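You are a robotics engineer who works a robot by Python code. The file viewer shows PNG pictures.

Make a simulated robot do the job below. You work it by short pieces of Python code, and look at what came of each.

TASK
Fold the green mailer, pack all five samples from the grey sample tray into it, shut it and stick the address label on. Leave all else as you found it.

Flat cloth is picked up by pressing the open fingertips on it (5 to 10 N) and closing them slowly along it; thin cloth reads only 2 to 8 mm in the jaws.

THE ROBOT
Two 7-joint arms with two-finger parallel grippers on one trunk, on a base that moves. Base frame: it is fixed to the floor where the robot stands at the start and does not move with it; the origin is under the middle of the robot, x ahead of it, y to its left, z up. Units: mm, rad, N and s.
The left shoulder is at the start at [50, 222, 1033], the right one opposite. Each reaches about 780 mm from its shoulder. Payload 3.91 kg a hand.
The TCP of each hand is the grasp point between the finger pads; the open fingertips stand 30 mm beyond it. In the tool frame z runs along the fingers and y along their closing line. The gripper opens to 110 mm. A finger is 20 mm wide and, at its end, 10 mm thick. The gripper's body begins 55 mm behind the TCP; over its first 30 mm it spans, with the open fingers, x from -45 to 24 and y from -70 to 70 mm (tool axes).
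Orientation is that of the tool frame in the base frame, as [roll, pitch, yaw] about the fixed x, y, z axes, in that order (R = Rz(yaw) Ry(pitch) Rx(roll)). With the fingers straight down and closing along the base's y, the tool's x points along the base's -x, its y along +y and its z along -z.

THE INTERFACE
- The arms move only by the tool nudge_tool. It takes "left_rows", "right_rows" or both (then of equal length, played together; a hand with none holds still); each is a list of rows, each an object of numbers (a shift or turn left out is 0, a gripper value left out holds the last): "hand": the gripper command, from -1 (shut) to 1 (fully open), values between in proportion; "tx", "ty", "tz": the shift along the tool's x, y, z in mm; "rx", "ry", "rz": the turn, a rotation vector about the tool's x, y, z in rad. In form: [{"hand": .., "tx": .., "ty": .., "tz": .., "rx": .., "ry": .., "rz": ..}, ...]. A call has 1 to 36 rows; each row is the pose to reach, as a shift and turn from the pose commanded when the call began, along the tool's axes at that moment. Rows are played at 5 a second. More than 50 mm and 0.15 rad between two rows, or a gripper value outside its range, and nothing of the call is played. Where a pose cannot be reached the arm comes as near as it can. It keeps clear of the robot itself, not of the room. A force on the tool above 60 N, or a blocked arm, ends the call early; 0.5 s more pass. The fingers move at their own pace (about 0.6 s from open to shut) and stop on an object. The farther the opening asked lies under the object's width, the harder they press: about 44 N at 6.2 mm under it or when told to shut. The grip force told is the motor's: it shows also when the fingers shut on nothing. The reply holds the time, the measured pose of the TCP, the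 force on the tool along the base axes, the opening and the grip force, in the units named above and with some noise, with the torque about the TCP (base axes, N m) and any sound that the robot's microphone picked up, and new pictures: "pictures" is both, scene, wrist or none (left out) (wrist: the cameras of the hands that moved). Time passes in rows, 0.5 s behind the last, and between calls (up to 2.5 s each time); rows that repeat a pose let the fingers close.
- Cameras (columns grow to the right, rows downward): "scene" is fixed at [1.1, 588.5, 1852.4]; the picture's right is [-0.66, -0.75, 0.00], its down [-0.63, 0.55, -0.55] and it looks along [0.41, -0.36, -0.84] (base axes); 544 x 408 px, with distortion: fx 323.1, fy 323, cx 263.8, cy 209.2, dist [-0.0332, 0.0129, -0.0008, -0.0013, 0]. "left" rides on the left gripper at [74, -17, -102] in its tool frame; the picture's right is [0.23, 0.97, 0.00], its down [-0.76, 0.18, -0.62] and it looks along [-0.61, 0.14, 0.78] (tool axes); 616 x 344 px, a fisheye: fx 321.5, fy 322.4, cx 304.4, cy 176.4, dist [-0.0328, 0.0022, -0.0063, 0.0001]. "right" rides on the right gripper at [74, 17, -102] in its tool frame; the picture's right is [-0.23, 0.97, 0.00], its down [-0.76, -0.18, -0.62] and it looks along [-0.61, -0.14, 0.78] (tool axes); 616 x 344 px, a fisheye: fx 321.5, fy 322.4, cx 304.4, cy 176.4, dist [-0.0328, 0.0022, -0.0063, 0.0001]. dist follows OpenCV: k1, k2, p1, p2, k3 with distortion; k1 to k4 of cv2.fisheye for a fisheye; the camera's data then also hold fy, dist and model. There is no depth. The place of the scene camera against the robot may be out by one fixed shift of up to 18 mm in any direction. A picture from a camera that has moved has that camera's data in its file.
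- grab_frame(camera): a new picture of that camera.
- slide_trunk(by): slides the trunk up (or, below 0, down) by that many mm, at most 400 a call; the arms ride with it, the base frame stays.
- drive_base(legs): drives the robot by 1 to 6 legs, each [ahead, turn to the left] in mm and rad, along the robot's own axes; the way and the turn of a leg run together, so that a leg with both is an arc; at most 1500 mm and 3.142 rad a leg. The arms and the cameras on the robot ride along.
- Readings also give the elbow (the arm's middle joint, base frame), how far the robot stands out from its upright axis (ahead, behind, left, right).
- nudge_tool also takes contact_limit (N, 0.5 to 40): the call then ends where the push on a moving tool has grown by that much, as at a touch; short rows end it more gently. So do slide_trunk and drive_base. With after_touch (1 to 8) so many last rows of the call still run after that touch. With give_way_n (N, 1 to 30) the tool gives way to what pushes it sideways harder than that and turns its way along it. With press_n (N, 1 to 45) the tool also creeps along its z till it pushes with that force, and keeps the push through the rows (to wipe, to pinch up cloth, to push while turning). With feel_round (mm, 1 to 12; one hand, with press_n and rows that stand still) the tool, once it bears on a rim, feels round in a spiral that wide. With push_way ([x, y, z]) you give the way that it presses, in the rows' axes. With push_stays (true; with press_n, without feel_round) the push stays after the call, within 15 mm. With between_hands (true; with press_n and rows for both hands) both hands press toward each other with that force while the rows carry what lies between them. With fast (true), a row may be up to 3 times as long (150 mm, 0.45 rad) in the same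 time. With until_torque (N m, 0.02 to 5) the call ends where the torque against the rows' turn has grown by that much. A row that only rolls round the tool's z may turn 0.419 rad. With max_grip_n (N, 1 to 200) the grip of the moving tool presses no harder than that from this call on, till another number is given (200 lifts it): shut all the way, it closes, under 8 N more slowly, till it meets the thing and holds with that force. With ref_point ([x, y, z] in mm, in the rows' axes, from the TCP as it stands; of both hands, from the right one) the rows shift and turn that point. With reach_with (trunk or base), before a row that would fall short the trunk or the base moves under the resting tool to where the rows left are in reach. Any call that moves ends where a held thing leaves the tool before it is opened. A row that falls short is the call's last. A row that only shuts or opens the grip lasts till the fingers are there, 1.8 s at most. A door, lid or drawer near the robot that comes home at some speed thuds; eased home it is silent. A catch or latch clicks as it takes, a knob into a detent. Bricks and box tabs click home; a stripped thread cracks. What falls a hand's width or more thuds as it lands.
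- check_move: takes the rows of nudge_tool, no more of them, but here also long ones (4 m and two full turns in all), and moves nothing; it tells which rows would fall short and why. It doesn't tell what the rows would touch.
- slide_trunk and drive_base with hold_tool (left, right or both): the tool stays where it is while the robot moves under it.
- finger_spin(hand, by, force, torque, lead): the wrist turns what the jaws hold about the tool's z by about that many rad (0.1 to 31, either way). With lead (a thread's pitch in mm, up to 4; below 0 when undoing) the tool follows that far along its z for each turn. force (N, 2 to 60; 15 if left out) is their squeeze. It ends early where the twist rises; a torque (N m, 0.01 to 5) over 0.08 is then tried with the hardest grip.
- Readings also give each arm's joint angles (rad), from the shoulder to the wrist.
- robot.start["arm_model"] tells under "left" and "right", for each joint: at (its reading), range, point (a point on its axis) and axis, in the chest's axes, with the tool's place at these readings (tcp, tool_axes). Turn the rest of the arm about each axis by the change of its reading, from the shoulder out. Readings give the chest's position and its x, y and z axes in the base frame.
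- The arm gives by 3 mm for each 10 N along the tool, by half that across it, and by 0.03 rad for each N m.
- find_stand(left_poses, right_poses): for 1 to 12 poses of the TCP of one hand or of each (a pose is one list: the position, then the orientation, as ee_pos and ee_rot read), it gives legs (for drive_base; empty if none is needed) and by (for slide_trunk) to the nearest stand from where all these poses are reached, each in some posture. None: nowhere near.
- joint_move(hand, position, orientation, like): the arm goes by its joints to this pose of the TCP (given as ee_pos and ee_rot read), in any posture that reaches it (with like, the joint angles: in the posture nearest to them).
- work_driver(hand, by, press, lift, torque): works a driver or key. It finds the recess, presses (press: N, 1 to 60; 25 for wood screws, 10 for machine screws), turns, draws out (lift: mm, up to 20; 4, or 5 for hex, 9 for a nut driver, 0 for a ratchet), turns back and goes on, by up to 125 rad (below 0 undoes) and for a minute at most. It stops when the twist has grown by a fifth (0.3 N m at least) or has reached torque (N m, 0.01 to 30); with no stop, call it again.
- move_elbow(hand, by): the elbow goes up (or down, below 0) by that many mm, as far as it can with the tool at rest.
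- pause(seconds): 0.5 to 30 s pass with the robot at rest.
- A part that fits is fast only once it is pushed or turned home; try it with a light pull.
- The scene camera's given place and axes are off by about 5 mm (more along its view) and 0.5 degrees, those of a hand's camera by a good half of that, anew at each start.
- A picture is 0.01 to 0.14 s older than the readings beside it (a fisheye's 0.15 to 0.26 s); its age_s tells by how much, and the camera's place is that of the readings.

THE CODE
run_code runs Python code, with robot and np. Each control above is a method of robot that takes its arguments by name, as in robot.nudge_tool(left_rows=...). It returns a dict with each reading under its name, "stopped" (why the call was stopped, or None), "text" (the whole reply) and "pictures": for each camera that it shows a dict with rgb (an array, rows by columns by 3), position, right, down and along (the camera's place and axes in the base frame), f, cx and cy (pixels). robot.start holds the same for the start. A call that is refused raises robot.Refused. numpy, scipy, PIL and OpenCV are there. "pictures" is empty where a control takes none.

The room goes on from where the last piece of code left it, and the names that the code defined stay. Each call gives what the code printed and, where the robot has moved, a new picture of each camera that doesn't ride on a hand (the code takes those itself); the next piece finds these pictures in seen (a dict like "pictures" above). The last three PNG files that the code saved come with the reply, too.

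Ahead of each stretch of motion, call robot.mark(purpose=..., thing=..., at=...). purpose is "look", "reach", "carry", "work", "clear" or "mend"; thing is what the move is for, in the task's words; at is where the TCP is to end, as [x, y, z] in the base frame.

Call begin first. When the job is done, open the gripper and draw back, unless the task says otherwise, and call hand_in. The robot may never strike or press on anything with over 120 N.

Request:
begin()

```text
The code runs in /workdir/runs/start0.
time: 0.0
left_ee_pos: [240.7, 324.7, 1115.1]
left_ee_rot: [-3.141, 0.0, 3.142]
left_contact_force: [0.5, 0.5, 0.0]
left_wrist_torque: [-0.01, -0.02, -0.02]
left_finger_gap: 109.9
left_grasp_force: 0.0
left_joint angles: [0.29, 2.105, 0.45, 2.012, -0.721, 1.927, -2.491]
left_elbow: [21.7, 473.1, 1190.9]
right_ee_pos: [295.4, -298.4, 1104.8]
right_ee_rot: [-3.142, 0.0, -3.141]
right_contact_force: [0.2, 0.0, -0.9]
right_wrist_torque: [0.0, -0.01, 0.0]
right_finger_gap: 109.8
right_grasp_force: 0.0
right_joint angles: [-0.042, 2.161, 0.667, 1.93, -0.778, 1.827, -2.454]
right_elbow: [73.0, -461.6, 1206.8]
trunk travel left (down, up): [-275.0, 207.0]
robot x, y, heading: [-1.3, 1.3, -0.002]
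stands out: [342.0, 293.0, 548.0, 537.0]
chest position: [0.8, -0.5, 1032.6]
chest axes: [[1.0, 0.0, 0.0], [0.0, 1.0, 0.0], [0.0, 0.0, 1.0]]
at 0 s; pictures: scene
```

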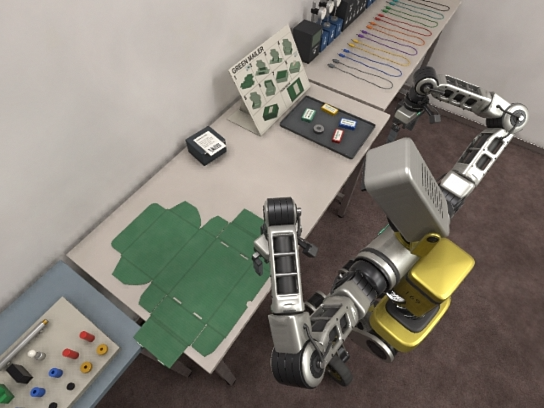

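```python
import json, os
from PIL import Image
print(os.getcwd(), os.listdir('.'))
for k,v in robot.start.items():
    if k not in ('pictures',):
        print(k, ':', v)
print(robot.start['pictures'].keys())
for c in ['scene','left','right']:
    r = robot.grab_frame(camera=c)
    p = r['pictures'][c]
    print(c, {k:v for k,v in p.items() if k!='rgb'})
    im = Image.fromarray(p['rgb'])
    im = im.resize((im.width*3, im.height*3), Image.LANCZOS)
    im.save(f'{c}0.png')
```

```text
/workdir/runs/start0 ['now.json', '.link', '.new', '.mark', '.shown', 'printed.txt', 'pics']
stopped : None
text : time: 0.0
left_ee_pos: [240.7, 324.7, 1115.1]
left_ee_rot: [-3.141, 0.0, 3.142]
left_contact_force: [0.5, 0.5, 0.0]
left_wrist_torque: [-0.01, -0.02, -0.02]
left_finger_gap: 109.9
left_grasp_force: 0.0
left_joint angles: [0.29, 2.105, 0.45, 2.012, -0.721, 1.927, -2.491]
left_elbow: [21.7, 473.1, 1190.9]
right_ee_pos: [295.4, -298.4, 1104.8]
right_ee_rot: [-3.142, 0.0, -3.141]
right_contact_force: [0.2, 0.0, -0.9]
right_wrist_torque: [0.0, -0.01, 0.0]
right_finger_gap: 109.8
right_grasp_force: 0.0
right_joint angles: [-0.042, 2.161, 0.667, 1.93, -0.778, 1.827, -2.454]
right_elbow: [73.0, -461.6, 1206.8]
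trunk travel left (down, up): [-275.0, 207.0]
robot x, y, heading: [-1.3, 1.3, -0.002]
stands out: [342.0, 293.0, 548.0, 537.0]
chest position: [0.8, -0.5, 1032.6]
chest axes: [[1.0, 0.0, 0.0], [0.0, 1.0, 0.0], [0.0, 0.0, 1.0]]
time : 0.0
left_ee_pos : [240.7, 324.7, 1115.1]
left_ee_rot : [-3.141, 0.0, 3.142]
left_contact_force : [0.5, 0.5, 0.0]
left_wrist_torque : [-0.01, -0.02, -0.02]
left_finger_gap : 109.9
left_grasp_force : 0.0
left_joint angles : [0.29, 2.105, 0.45, 2.012, -0.721, 1.927, -2.491]
left_elbow : [21.7, 473.1, 1190.9]
right_ee_pos : [295.4, -298.4, 1104.8]
right_ee_rot : [-3.142, 0.0, -3.141]
right_contact_force : [0.2, 0.0, -0.9]
right_wrist_torque : [0.0, -0.01, 0.0]
right_finger_gap : 109.8
right_grasp_force : 0.0
right_joint angles : [-0.042, 2.161, 0.667, 1.93, -0.778, 1.827, -2.454]
right_elbow : [73.0, -461.6, 1206.8]
trunk travel left (down, up) : [-275.0, 207.0]
robot x, y, heading : [-1.3, 1.3, -0.002]
stands out : [342.0, 293.0, 548.0, 537.0]
chest position : [0.8, -0.5, 1032.6]
chest axes : [[1.0, 0.0, 0.0], [0.0, 1.0, 0.0], [0.0, 0.0, 1.0]]
arm_model : {'left': {'at': [0.28955, 2.10417, 0.45082, 2.01236, -0.72117, 1.92737, -2.48989], 'range': [[-1.15192, 2.96706], [-0.40143, 2.56563], [-2.56563, 2.56563], [0.03491, 2.51327], [-2.86234, 2.86234], [-2.00713, 2.00713], [-3.00197, 3.00197]], 'point': [[50.0, 157.8, 0.0], [50.0, 222.2, 0.0], [37.0, 299.1, 43.5], [21.9, 474.1, 157.3], [94.4, 435.4, 203.6], [240.3, 324.1, 272.0], [240.4, 324.1, 217.0]], 'axis': [[0.0, -1.0, 0.0], [0.9584, 0.0, 0.2855], [0.1451, -0.8611, -0.4872], [0.6388, 0.4576, -0.6185], [-0.7451, 0.5682, -0.3492], [0.6063, 0.7953, 0.0004], [-0.0003, -0.0002, 1.0]], 'slides': [False, False, False, False, False, False, False], 'tcp': [240.4, 324.2, 82.0], 'tool_axes': [[-1.0, -0.0003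, -0.0003], [-0.0003, 1.0, 0.0002], [0.0003, 0.0002, -1.0]]}, 'right': {'at': [-0.04154, 2.16072, 0.66602, 1.93033, -0.77772, 1.82771, -2.45358], 'range': [[-1.15192, 2.96706], [-0.40143, 2.56563], [-2.56563, 2.56563], [0.03491, 2.51327], [-2.86234, 2.86234], [-2.00713, 2.00713], [-3.00197, 3.00197]], 'point': [[50.0, -157.8, 0.0], [50.0, -222.2, 0.0], [52.1, -296.4, 49.6], [73.0, -462.7, 175.0], [148.0, -419.2, 212.2], [294.3, -298.9, 262.0], [294.3, -299.0, 207.0]], 'axis': [[0.0, -1.0, 0.0], [-0.9991, 0.0, 0.0416], [0.0231, -0.831, 0.5558], [-0.5902, 0.4374, 0.6785], [0.7472, 0.6141, 0.254], [-0.6349, 0.7726, -0.0001], [0.0, -0.0002, -1.0]], 'slides': [False, False, False, False, False, False, False], 'tcp': [294.3, -299.0, 72.0], 'tool_axes': [[-1.0, 0.0002, 0.0], [0.0002, 1.0, -0.0002], [0.0, -0.0002, -1.0]]}}
dict_keys(['scene', 'right', 'left'])
scene {'position': array([1.1000e+00, 5.8850e+02, 1.8524e+03]), 'right': array([-0.6608, -0.7505,  0.    ]), 'down': array([-0.6283,  0.5533, -0.5469]), 'along': array([ 0.4105, -0.3614, -0.8372]), 'f': 323.1, 'cx': 263.8, 'cy': 209.2, 'fy': 323.0, 'dist': array([-0.0332,  0.0129, -0.0008, -0.0013,  0.    ]), 'model': 'radial', 'age_s': 0.097}
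left {'position': array([ 168. ,  307.6, 1216.2]), 'right': array([-0.2278,  0.9737, -0.001 ]), 'down': array([0.7618, 0.1788, 0.6226]), 'along': array([ 0.6064,  0.1411, -0.7825]), 'f': 321.5, 'cx': 304.4, 'cy': 176.4, 'fy': 322.4, 'dist': array([-0.0328,  0.0022, -0.0063,  0.0001]), 'model': 'fisheye', 'age_s': 0.191}
right {'position': array([ 220.3, -281.6, 1207.6]), 'right': array([ 2.276e-01,  9.737e-01, -8.000e-04]), 'down': array([ 0.7612, -0.1774,  0.6237]), 'along': array([ 0.6073, -0.1425, -0.7816]), 'f': 321.5, 'cx': 304.4, 'cy': 176.4, 'fy': 322.4, 'dist': array([-0.0328,  0.0022, -0.0063,  0.0001]), 'model': 'fisheye', 'age_s': 0.211}
at 0 s; pictures: scene0.png, left0.png, right0.png
```

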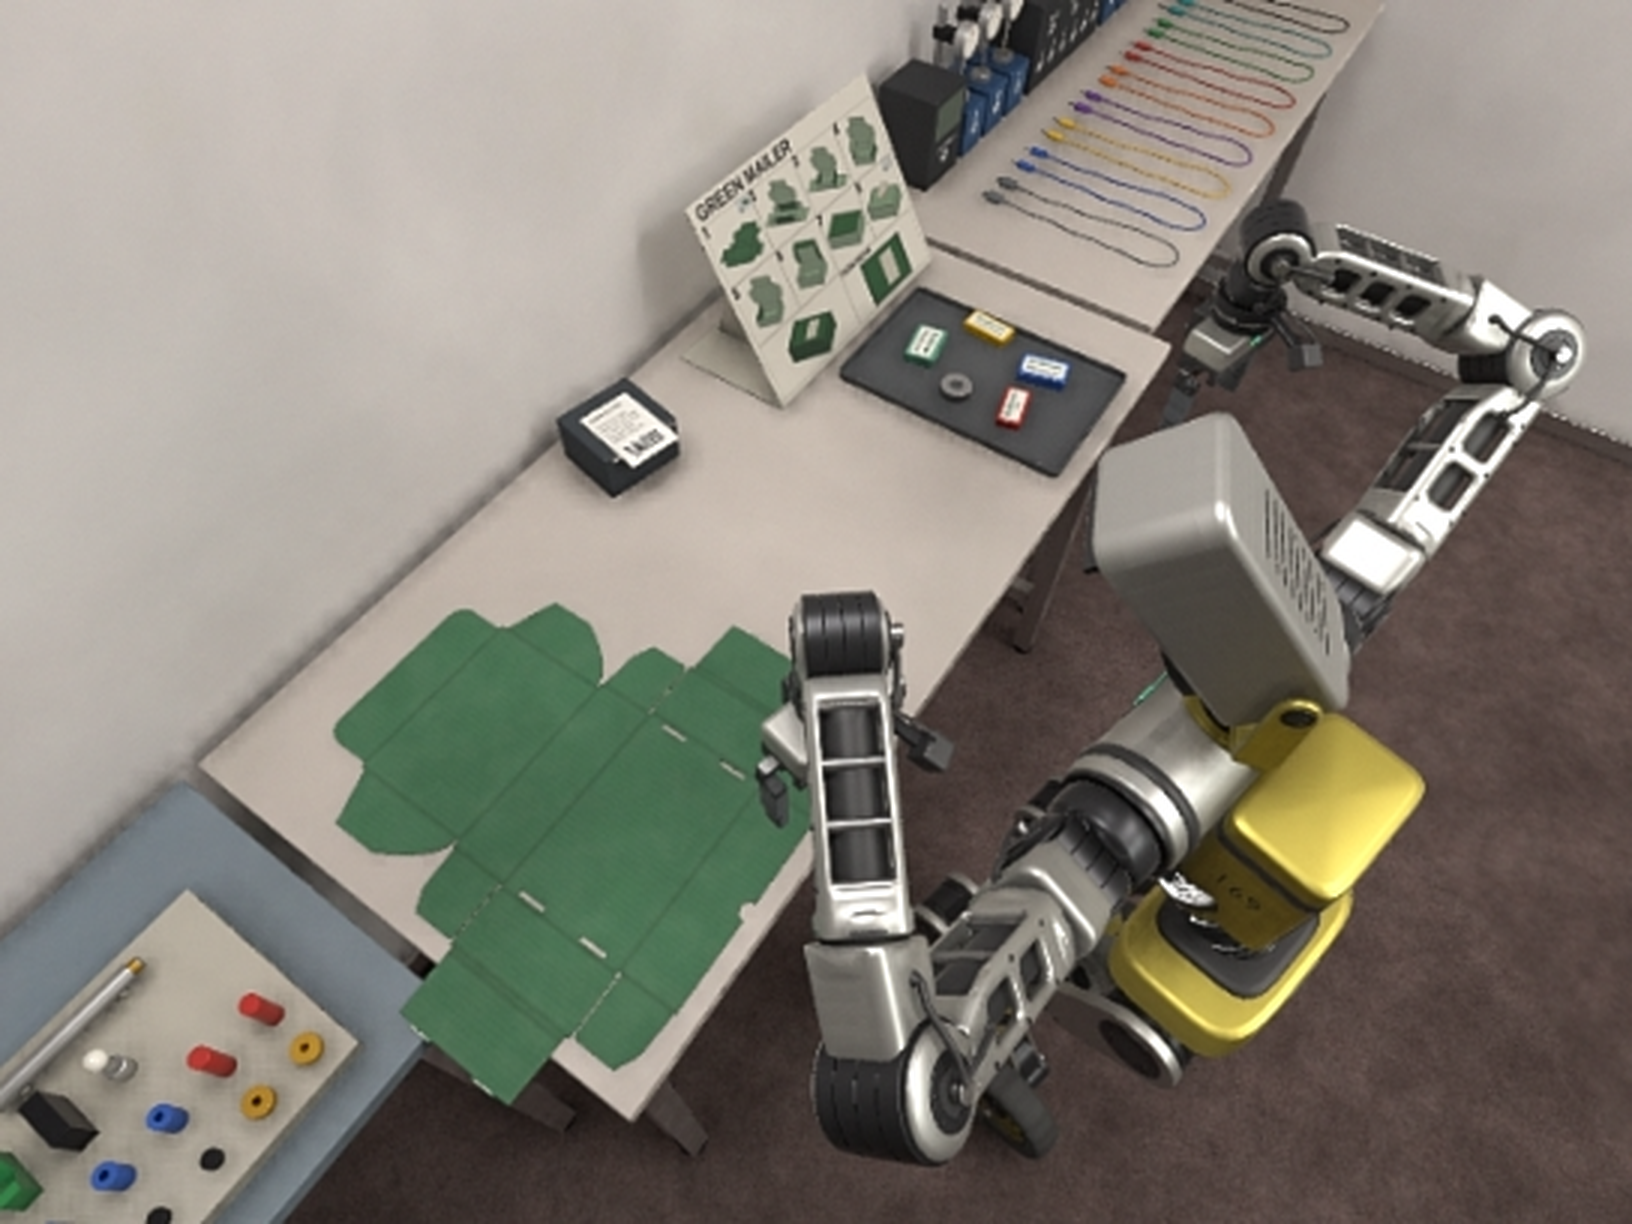

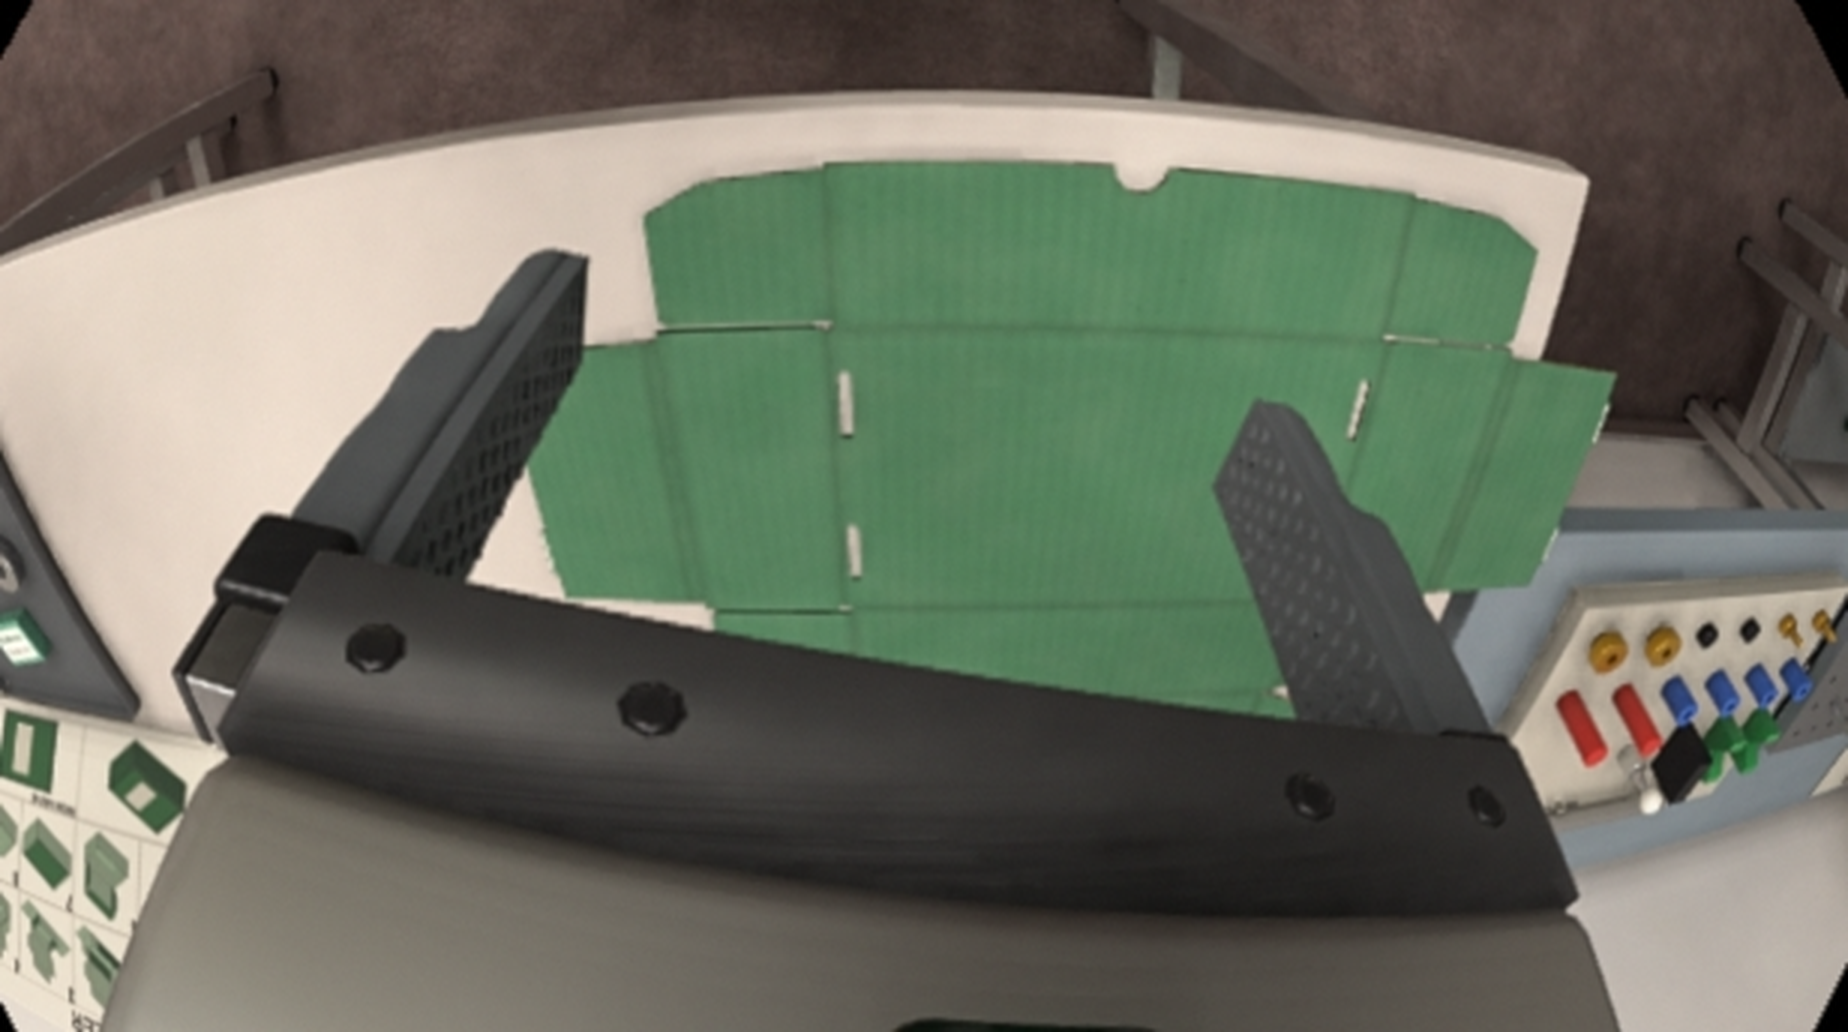

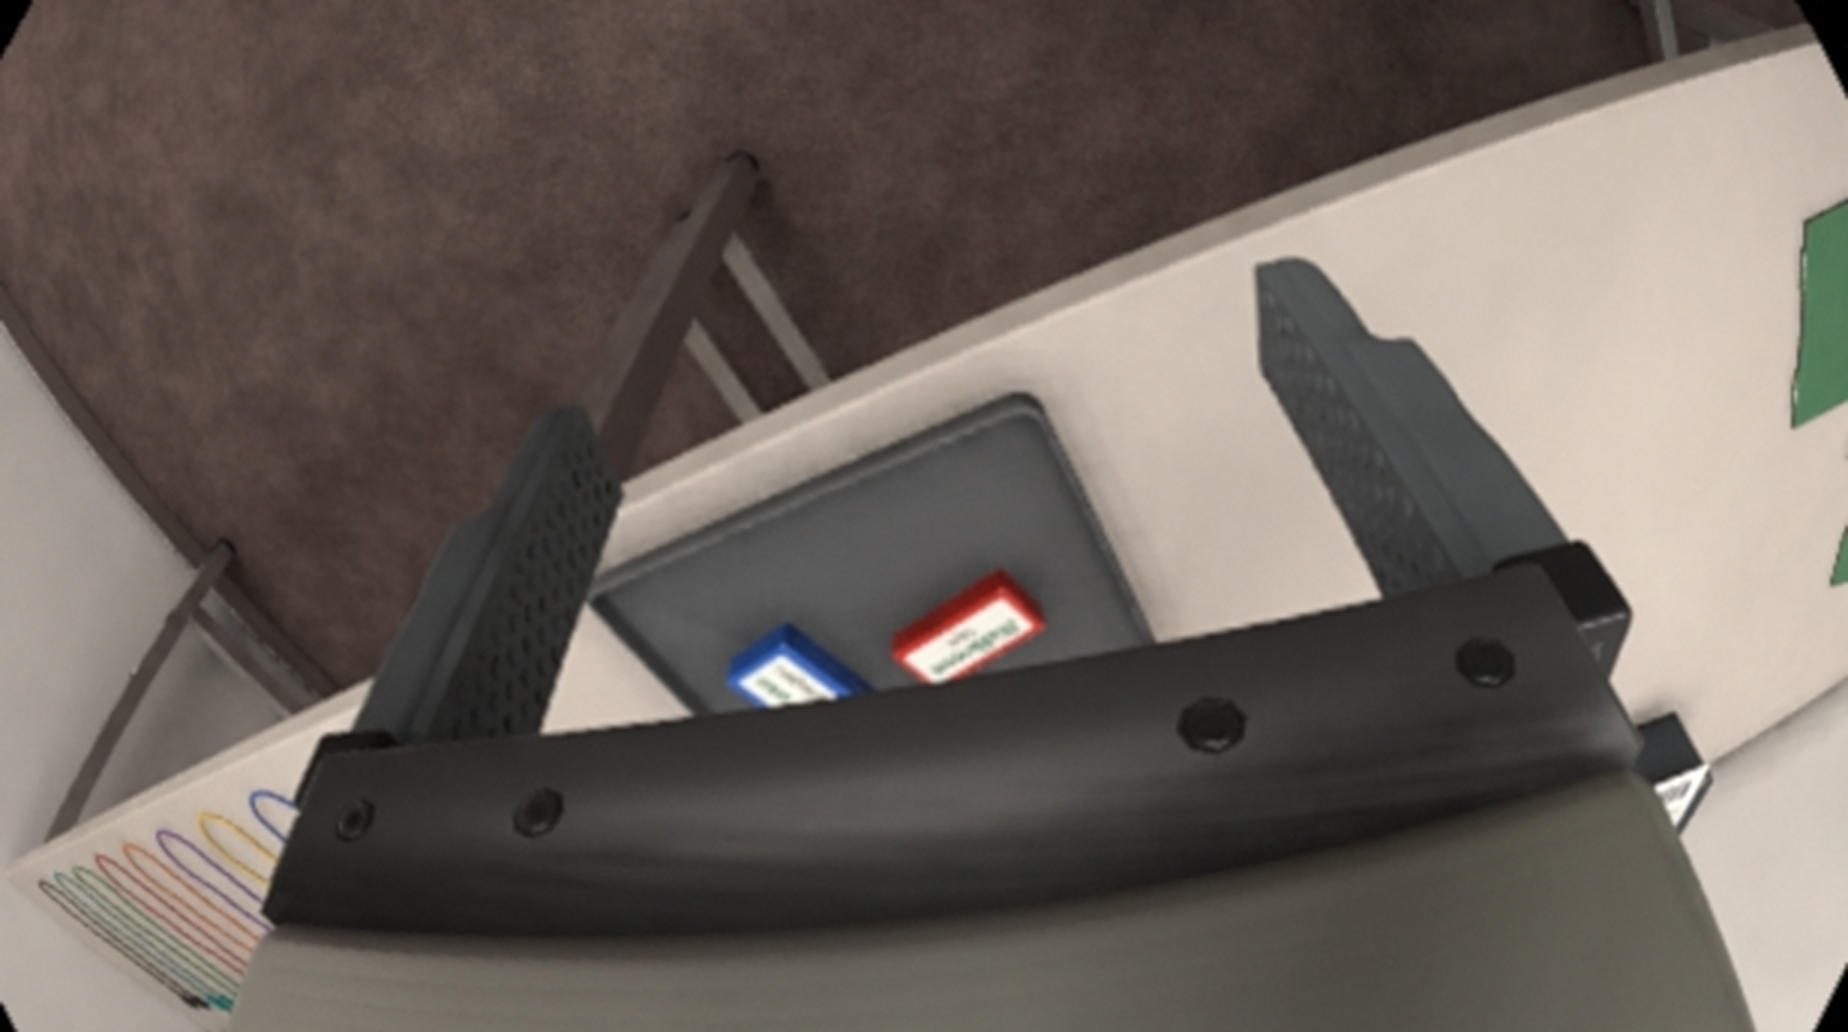

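```python
import cv2
from scipy.spatial.transform import Rotation as Rot
np.set_printoptions(precision=3, suppress=True, linewidth=160)
def camR(p):
    R=np.stack([p['right'],p['down'],p['along']]).astype(float)
    u,s,vt=np.linalg.svd(R); return u@vt
def Kmat(p): return np.array([[p['f'],0,p['cx']],[0,p['fy'],p['cy']],[0,0,1.]])
def proj(p,P):
    P=np.asarray(P,float); sh=P.shape[:-1]
    X=(P.reshape(-1,3)-p['position'])@camR(p).T
    d=p['dist']
    if p['model']=='fisheye':
        r=np.hypot(X[:,0],X[:,1]); th=np.arctan2(r,X[:,2])
        td=th*(1+d[0]*th**2+d[1]*th**4+d[2]*th**6+d[3]*th**8)
        s=td/np.maximum(r,1e-9); x=X[:,0]*s; y=X[:,1]*s
        bad=th>1.5; x[bad]=9; y[bad]=9
    else:
        x=X[:,0]/X[:,2]; y=X[:,1]/X[:,2]; r2=x*x+y*y
        k=1+d[0]*r2+d[1]*r2**2+d[4]*r2**3
        x,y=x*k+2*d[2]*x*y+d[3]*(r2+2*x*x), y*k+d[2]*(r2+2*y*y)+2*d[3]*x*y
    return np.stack([p['f']*x+p['cx'],p['fy']*y+p['cy']],-1).reshape(*sh,2)
def ray(p,uv):
    uv=np.asarray(uv,float).reshape(-1,2)
    if p['model']=='fisheye':
        x=(uv[:,0]-p['cx'])/p['f']; y=(uv[:,1]-p['cy'])/p['fy']; td=np.hypot(x,y); th=td.copy(); d=p['dist']
        for _ in range(30): th=td/(1+d[0]*th**2+d[1]*th**4+d[2]*th**6+d[3]*th**8)
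        s=np.sin(th)/np.maximum(td,1e-9); v=np.stack([x*s,y*s,np.cos(th)],-1)
    else:
        n=cv2.undistortPoints(uv.reshape(-1,1,2),Kmat(p),np.asarray(p['dist'])).reshape(-1,2)
        v=np.c_[n,np.ones(len(n))]; v/=np.linalg.norm(v,axis=1,keepdims=True)
    return v@camR(p)
def onz(p,uv,z):
    v=ray(p,uv); t=(z-p['position'][2])/v[:,2]; return p['position']+v*t[:,None]
def tri(obs):
    A=np.zeros((3,3)); b=np.zeros(3)
    for p,uv in obs:
        v=ray(p,uv)[0]; M=np.eye(3)-np.outer(v,v); A+=M; b+=M@p['position']
    X=np.linalg.solve(A,b)
    return X,[np.round(proj(p,X)-uv,1) for p,uv in obs]
def grab(c,n=1):
    acc=[]
    for i in range(n):
        p=robot.grab_frame(camera=c)['pictures'][c]; acc.append(p['rgb'].astype(float))
    p=dict(p); p['rgb']=np.clip(np.mean(acc,0),0,255).astype(np.uint8); return p
def zoom(p,box,s,name,grid=0):
    x0,y0,x1,y1=box
    im=cv2.resize(p['rgb'][y0:y1,x0:x1],None,fx=s,fy=s,interpolation=cv2.INTER_CUBIC)
    if grid:
        for x in range((x0//grid+1)*grid,x1,grid):
            X=int((x-x0+.5)*s); cv2.line(im,(X,0),(X,8),(255,0,0),1); cv2.putText(im,str(x),(X-12,20),0,.4,(255,0,0),1)
        for y in range((y0//grid+1)*grid,y1,grid):
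            Y=int((y-y0+.5)*s); cv2.line(im,(0,Y),(8,Y),(255,0,0),1); cv2.putText(im,str(y),(10,Y+4),0,.4,(255,0,0),1)
    Image.fromarray(im).save(name); return im
def ortho(p,z,xr,yr,s,name=None,grid=50):
    # picture: up = +x, left = +y
    xs=xr[1]-np.arange(int((xr[1]-xr[0])*s))/s; ys=yr[1]-np.arange(int((yr[1]-yr[0])*s))/s
    P=np.stack(np.broadcast_arrays(xs[:,None],ys[None,:],z+0*xs[:,None]),-1)
    uv=proj(p,P).astype(np.float32)
    im=cv2.remap(p['rgb'],uv[...,0],uv[...,1],cv2.INTER_CUBIC)
    if grid:
        ov=im.copy()
        for x in range(int(np.ceil(xr[0]/grid))*grid,int(xr[1])+1,grid):
            r=int(round((xr[1]-x)*s)); cv2.line(ov,(0,r),(im.shape[1],r),(255,255,0),1); cv2.putText(im,str(x),(2,r-2),0,.45,(255,0,0),1); cv2.putText(ov,str(x),(2,r-2),0,.45,(255,0,0),1)
        for y in range(int(np.ceil(yr[0]/grid))*grid,int(yr[1])+1,grid):
            c=int(round((yr[1]-y)*s)); cv2.line(ov,(c,0),(c,im.shape[0]),(255,255,0),1); cv2.putText(im,str(y),(c+2,12),0,.45,(255,0,0),1); cv2.putText(ov,str(y),(c+2,12),0,.45,(255,0,0),1)
        im=cv2.addWeighted(im,.7,ov,.3,0)
    if name: Image.fromarray(im).save(name)
    return im
S0=grab('scene',12); L0=grab('left',8); R0=grab('right',8)
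src=np.float32([[228.5,69.5],[288,24.5],[310.5,88],[260.5,135]])
dst=np.float32([[0,0],[1200,0],[1200,1000],[0,1000]])
H=cv2.getPerspectiveTransform(src,dst+50)
Image.fromarray(cv2.warpPerspective(S0['rgb'],H,(1300,1100),flags=cv2.INTER_LANCZOS4)).save('card.png')
zoom(S0,(175,85,385,175),7,'tray.png',20)
im=zoom(L0,(0,225,90,344),8,'cardL.png'); Image.fromarray(im[::-1,::-1]).save('cardL.png')
```

```text
at 0 s; pictures: card.png, tray.png, cardL.png
```

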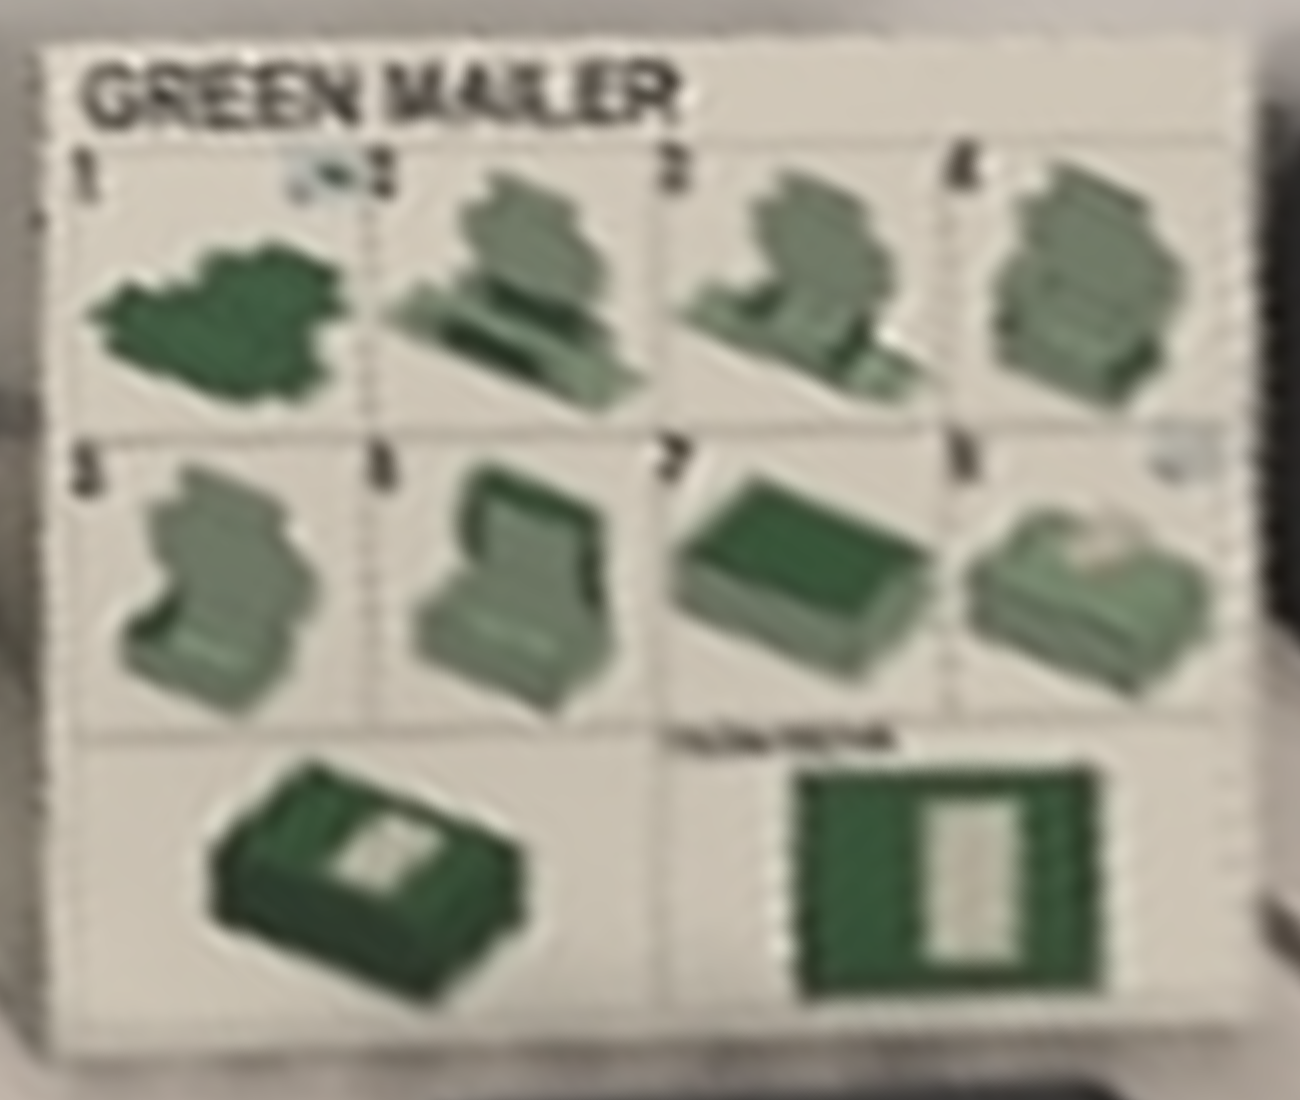

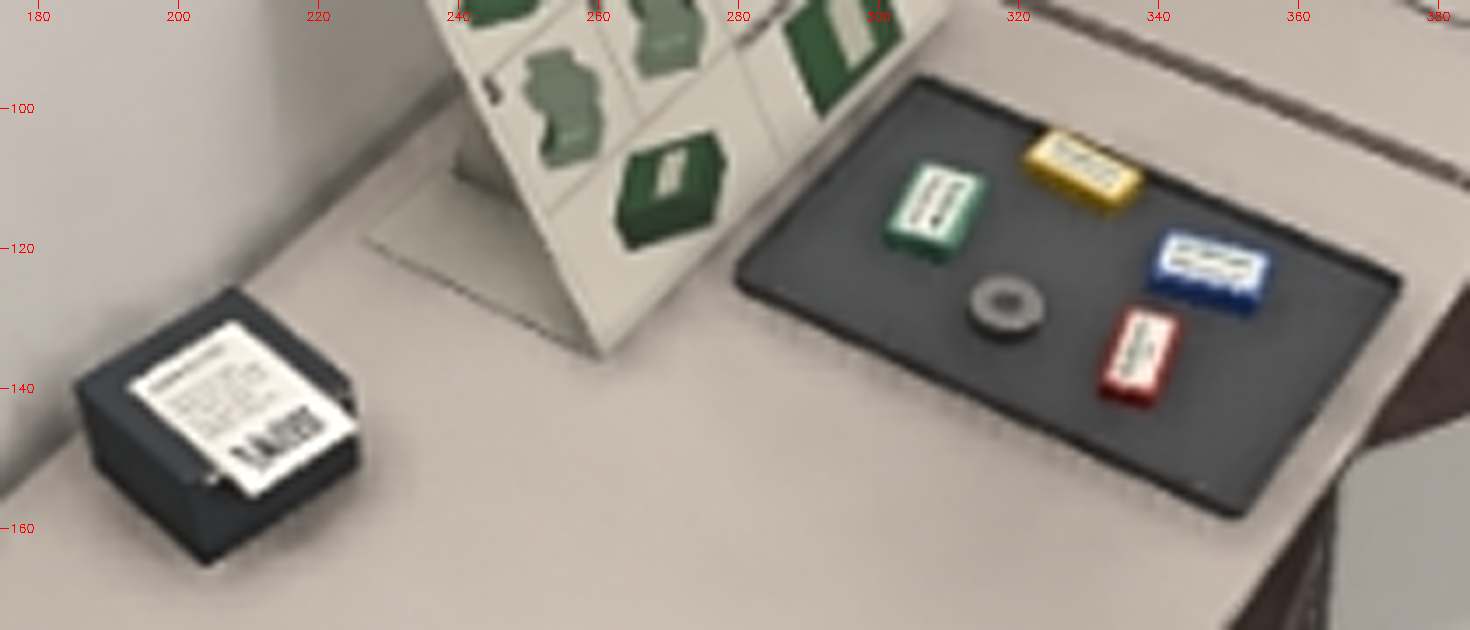

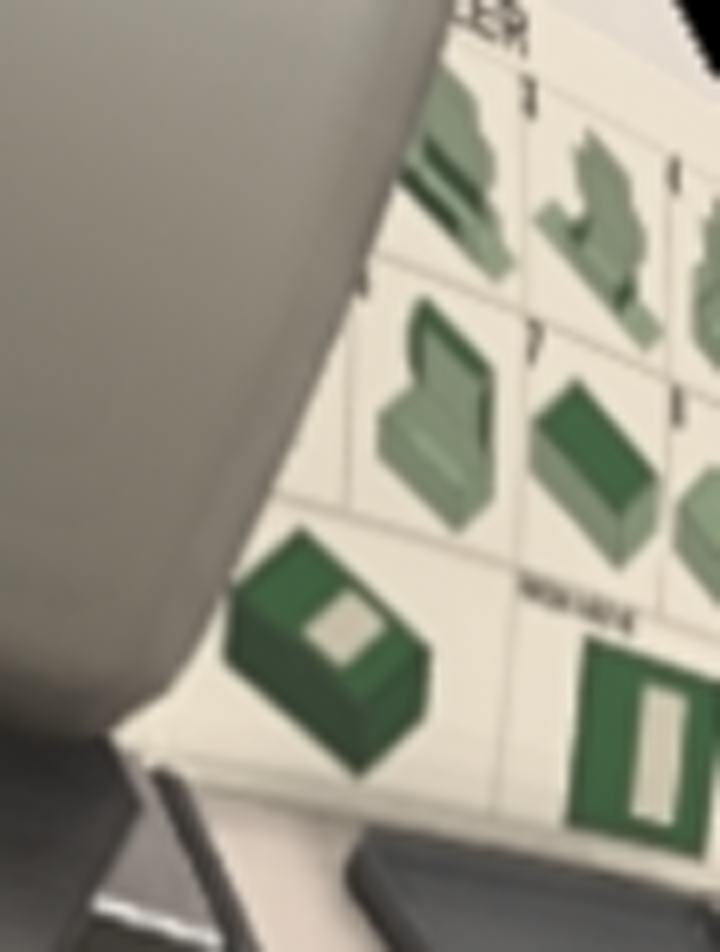

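```python
sc=lambda x,y:np.array([(x+.5)/3-.5,(y+.5)/3-.5])
pairs={'slotRF':((732,769),(846,404)),'slotRB':((674,733),(854,551)),'slotLF':((593,947),(1358,409)),'notch':((741,909),(1141,190)),'wingLF':((510,1104),(1616,373)),'wingLB':((402,1015),(1531,584)),'tablecorner':((634,1120),(1589,180)),'wingRB':((734,626),(567,596))}
for k,(a,b) in pairs.items(): print(k,*tri([(S0,sc(*a)),(L0,sc(*b))]))
print('wingRB R', *tri([(R0,sc(1793,428)),(L0,sc(567,596))]))
print('wingRB RS', *tri([(R0,sc(1793,428)),(S0,sc(734,626))]))
print('red', *tri([(R0,sc(968,640)),(S0,sc(1014,405))]))
```

```text
slotRF [401.272 328.394 832.302] [array([0. , 0.4]), array([-0.6,  0.7])]
slotRB [482.102 349.667 836.008] [array([ 0. , -0.2]), array([ 0.4, -0.4])]
slotLF [334.515 565.365 847.244] [array([0.3, 0.5]), array([-0.5,  1.1])]
notch [266.294 425.229 841.586] [array([0.4, 0.4]), array([-0.3,  1.4])]
wingLF [263.768 708.573 853.542] [array([0.3, 0.4]), array([-0.3,  0.9])]
wingLB [404.851 745.595 851.626] [array([-0.1, -0.2]), array([ 0.2, -0.3])]
tablecorner [178.229 629.094 852.384] [array([-0.1, -0.1]), array([ 0. , -0.2])]
wingRB [552.023 199.291 835.619] [array([ 0.4, -0.6]), array([ 1.4, -0.4])]
wingRB R [533.37  203.049 858.739] [array([-0.3, -1.2]), array([-0.2,  1.4])]
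wingRB RS [539.67  209.799 855.729] [array([-0. ,  0.2]), array([0. , 0.1])]
red [ 564.727 -334.304  861.521] [array([-0.,  0.]), array([0., 0.])]
at 0 s; pictures: none, as the robot has not moved
```

```python
ortho(S0,848,(130,900),(100,820),1.6,'oS.png')
ortho(L0,848,(130,900),(100,820),1.6,'oL.png')
ortho(S0,848,(100,1100),(-650,900),1.0,'oS2.png',100)
```

```text
at 0 s; pictures: oS.png, oL.png, oS2.png
```

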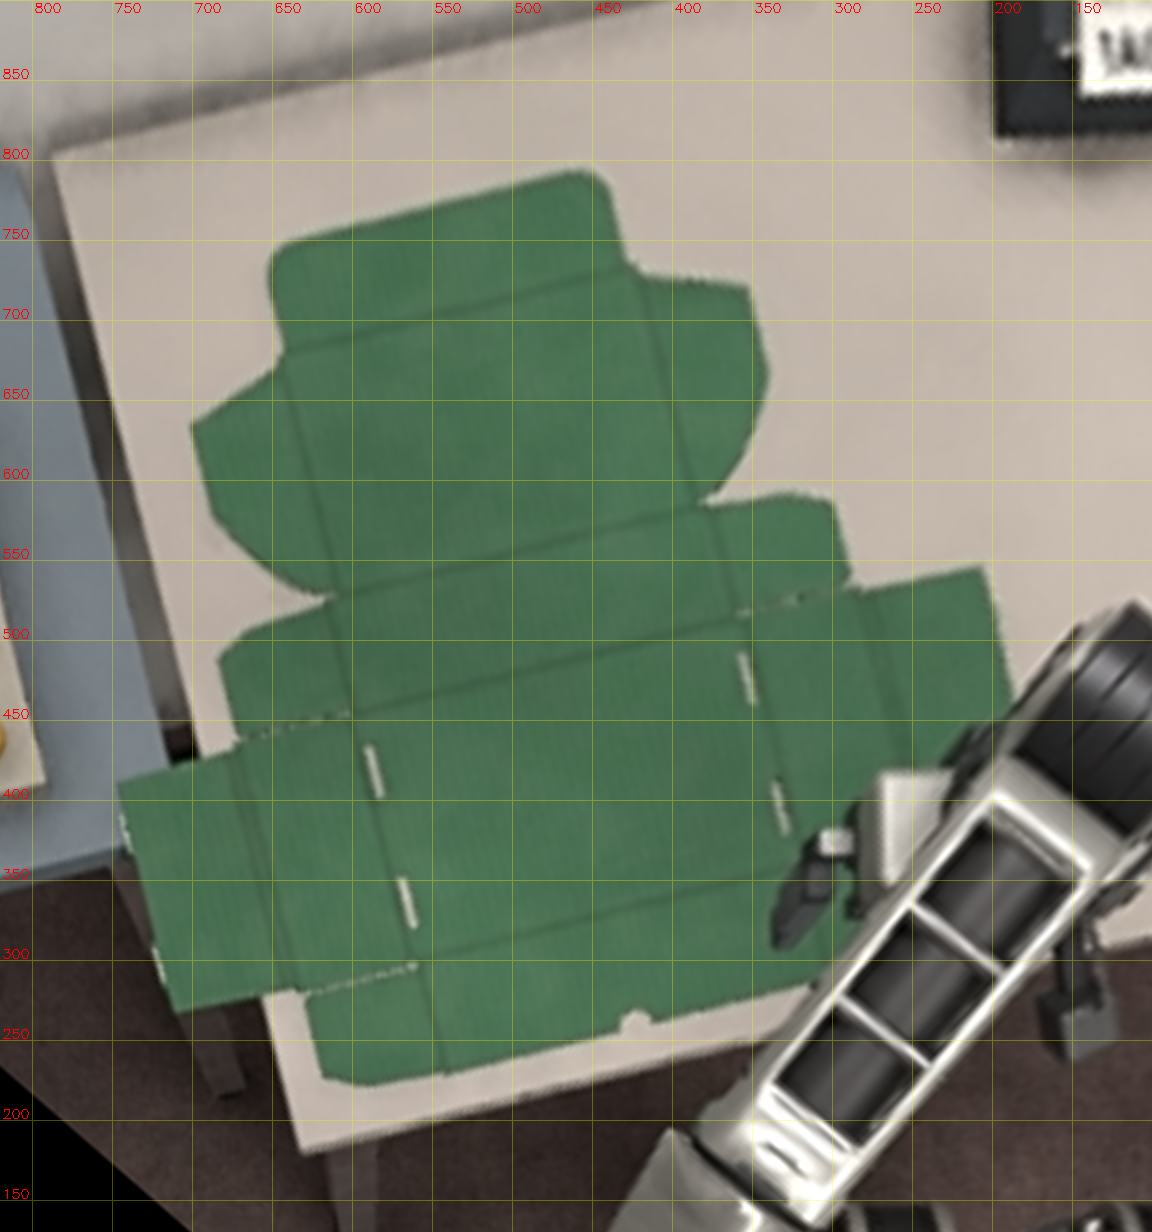

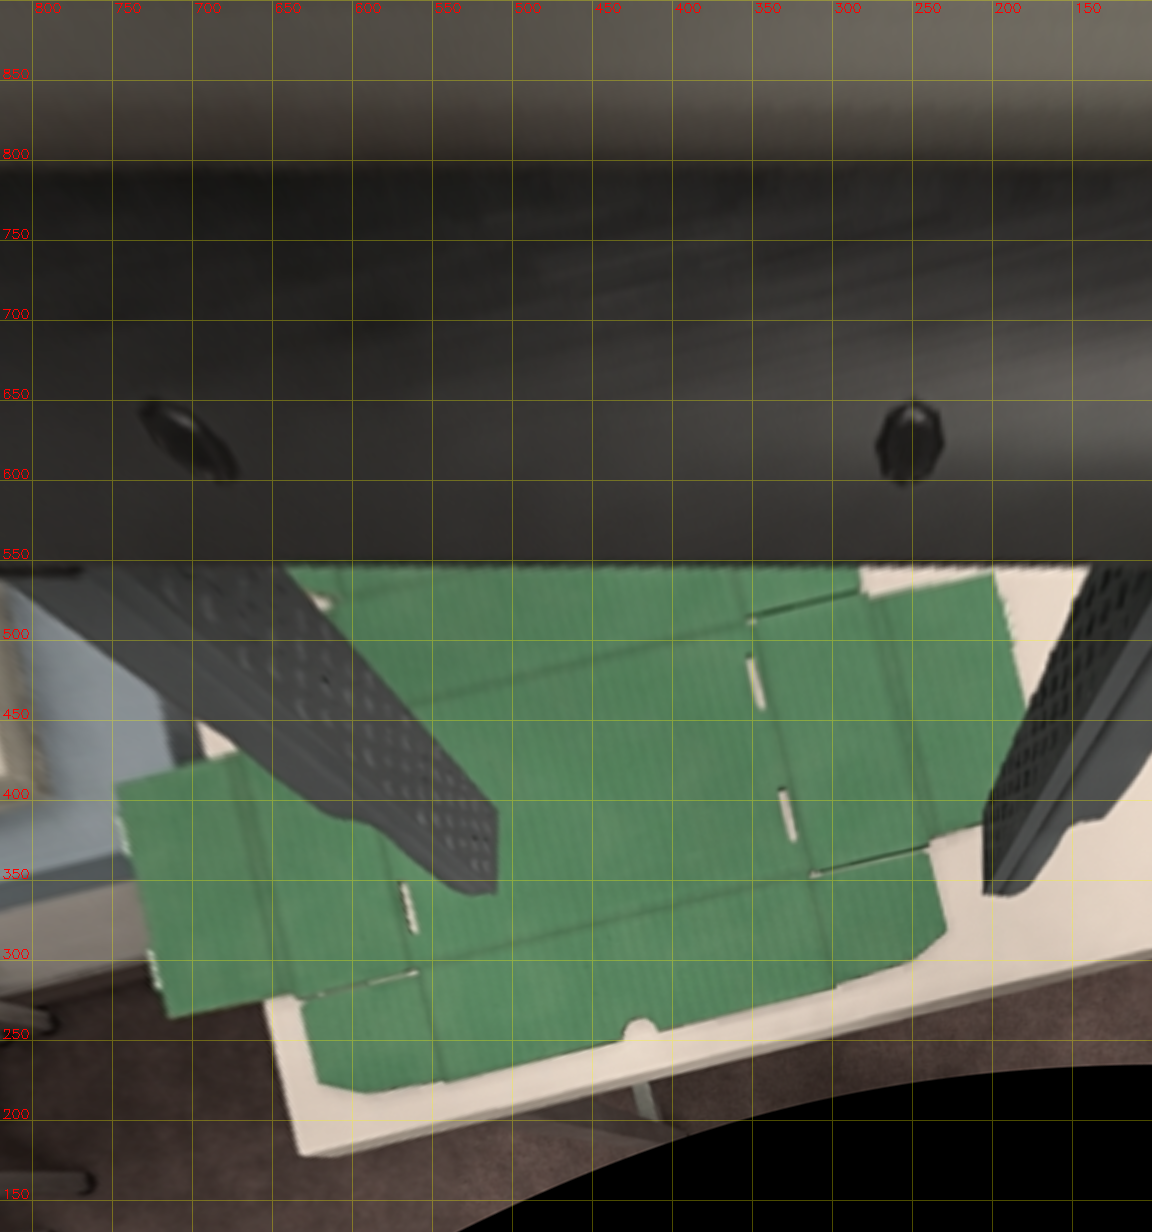

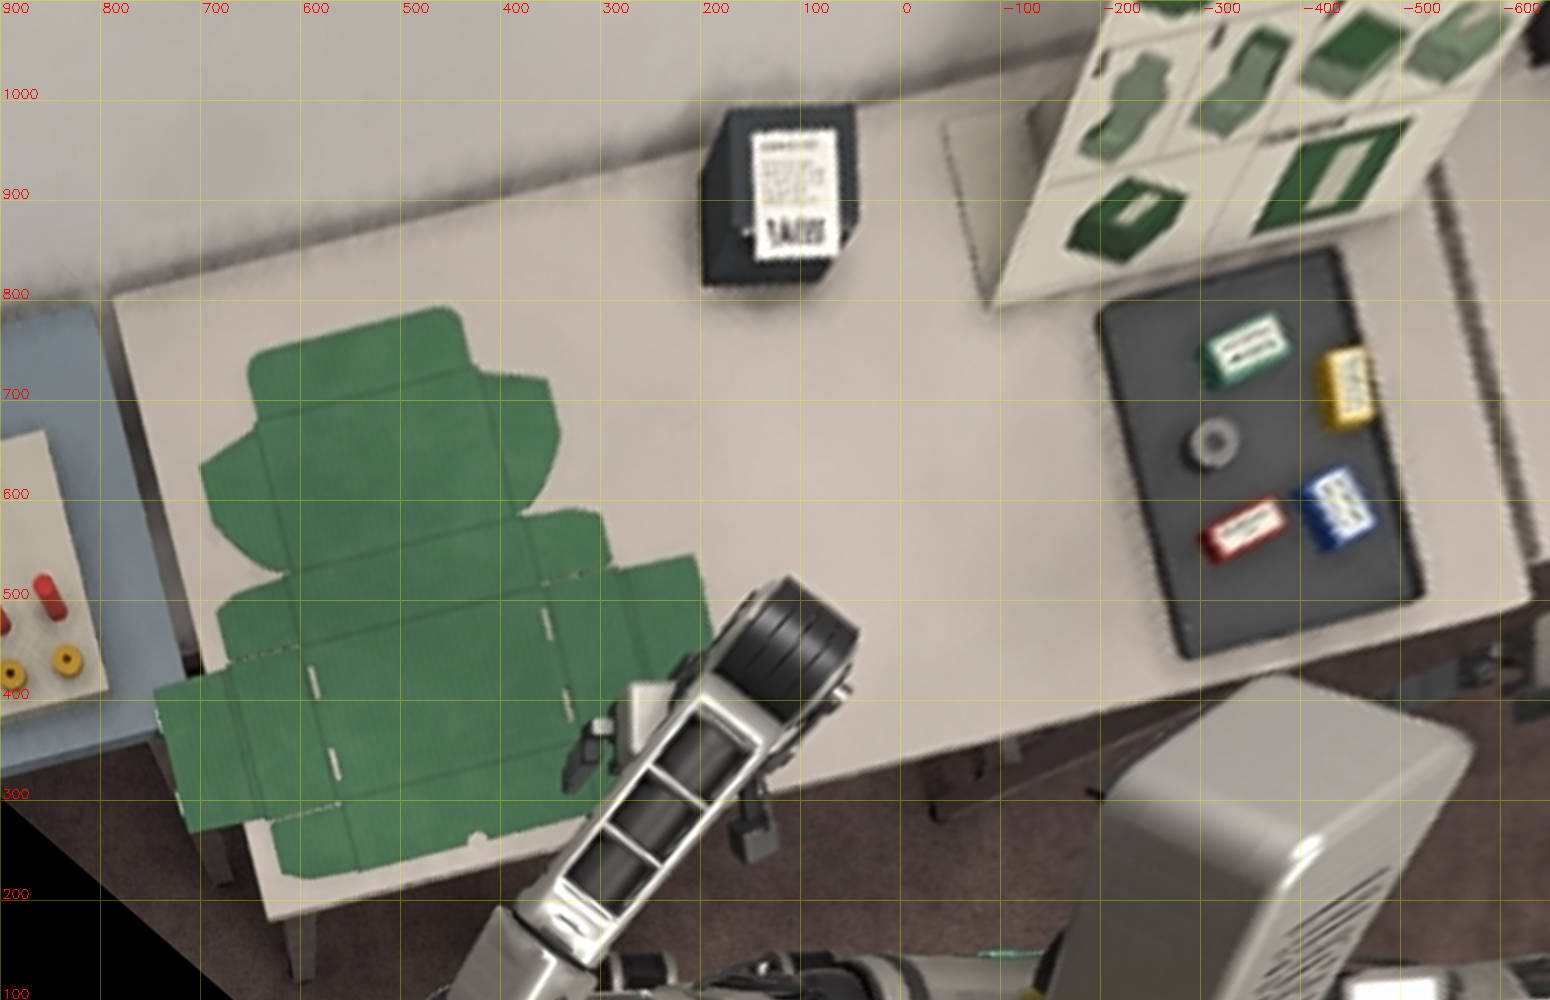

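```python
def Rz(a): return Rot.from_euler('z',a).as_matrix()
def Ry(a): return Rot.from_euler('y',a).as_matrix()
def Rx(a): return Rot.from_euler('x',a).as_matrix()
def orthoF(p,O,phi,z,ur,vr,s,name=None,grid=25):
    us=ur[1]-np.arange(int((ur[1]-ur[0])*s))/s; vs=vr[1]-np.arange(int((vr[1]-vr[0])*s))/s
    Q=np.stack(np.broadcast_arrays(us[:,None],vs[None,:],0*us[:,None]),-1)
    P=Q@Rz(phi).T+np.array([O[0],O[1],z])
    uv=proj(p,P).astype(np.float32)
    im=cv2.remap(p['rgb'],uv[...,0],uv[...,1],cv2.INTER_CUBIC)
    if grid:
        ov=im.copy()
        for x in range(int(np.ceil(ur[0]/grid))*grid,int(ur[1])+1,grid):
            r=int(round((ur[1]-x)*s)); cv2.line(ov,(0,r),(im.shape[1],r),(255,255,0),1)
            for q in (im,ov): cv2.putText(q,str(x),(2,r-2),0,.4,(255,0,0),1)
        for y in range(int(np.ceil(vr[0]/grid))*grid,int(vr[1])+1,grid):
            c=int(round((vr[1]-y)*s)); cv2.line(ov,(c,0),(c,im.shape[0]),(255,255,0),1)
            for q in (im,ov): cv2.putText(q,str(y),(c+2,12),0,.4,(255,0,0),1)
        im=cv2.addWeighted(im,.82,ov,.18,0)
    if name: Image.fromarray(im).save(name)
    return im
orthoF(L0,(403,456),0.238,850,(-200,170),(-300,300),2.5,'oL.png')
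orthoF(S0,(407,459),0.238,850,(-200,400),(-300,300),2.0,'oS.png')
zoom(L0,(470,100,560,215),9,'tab.png')
```

```text
at 0 s; pictures: oL.png, oS.png, tab.png
```

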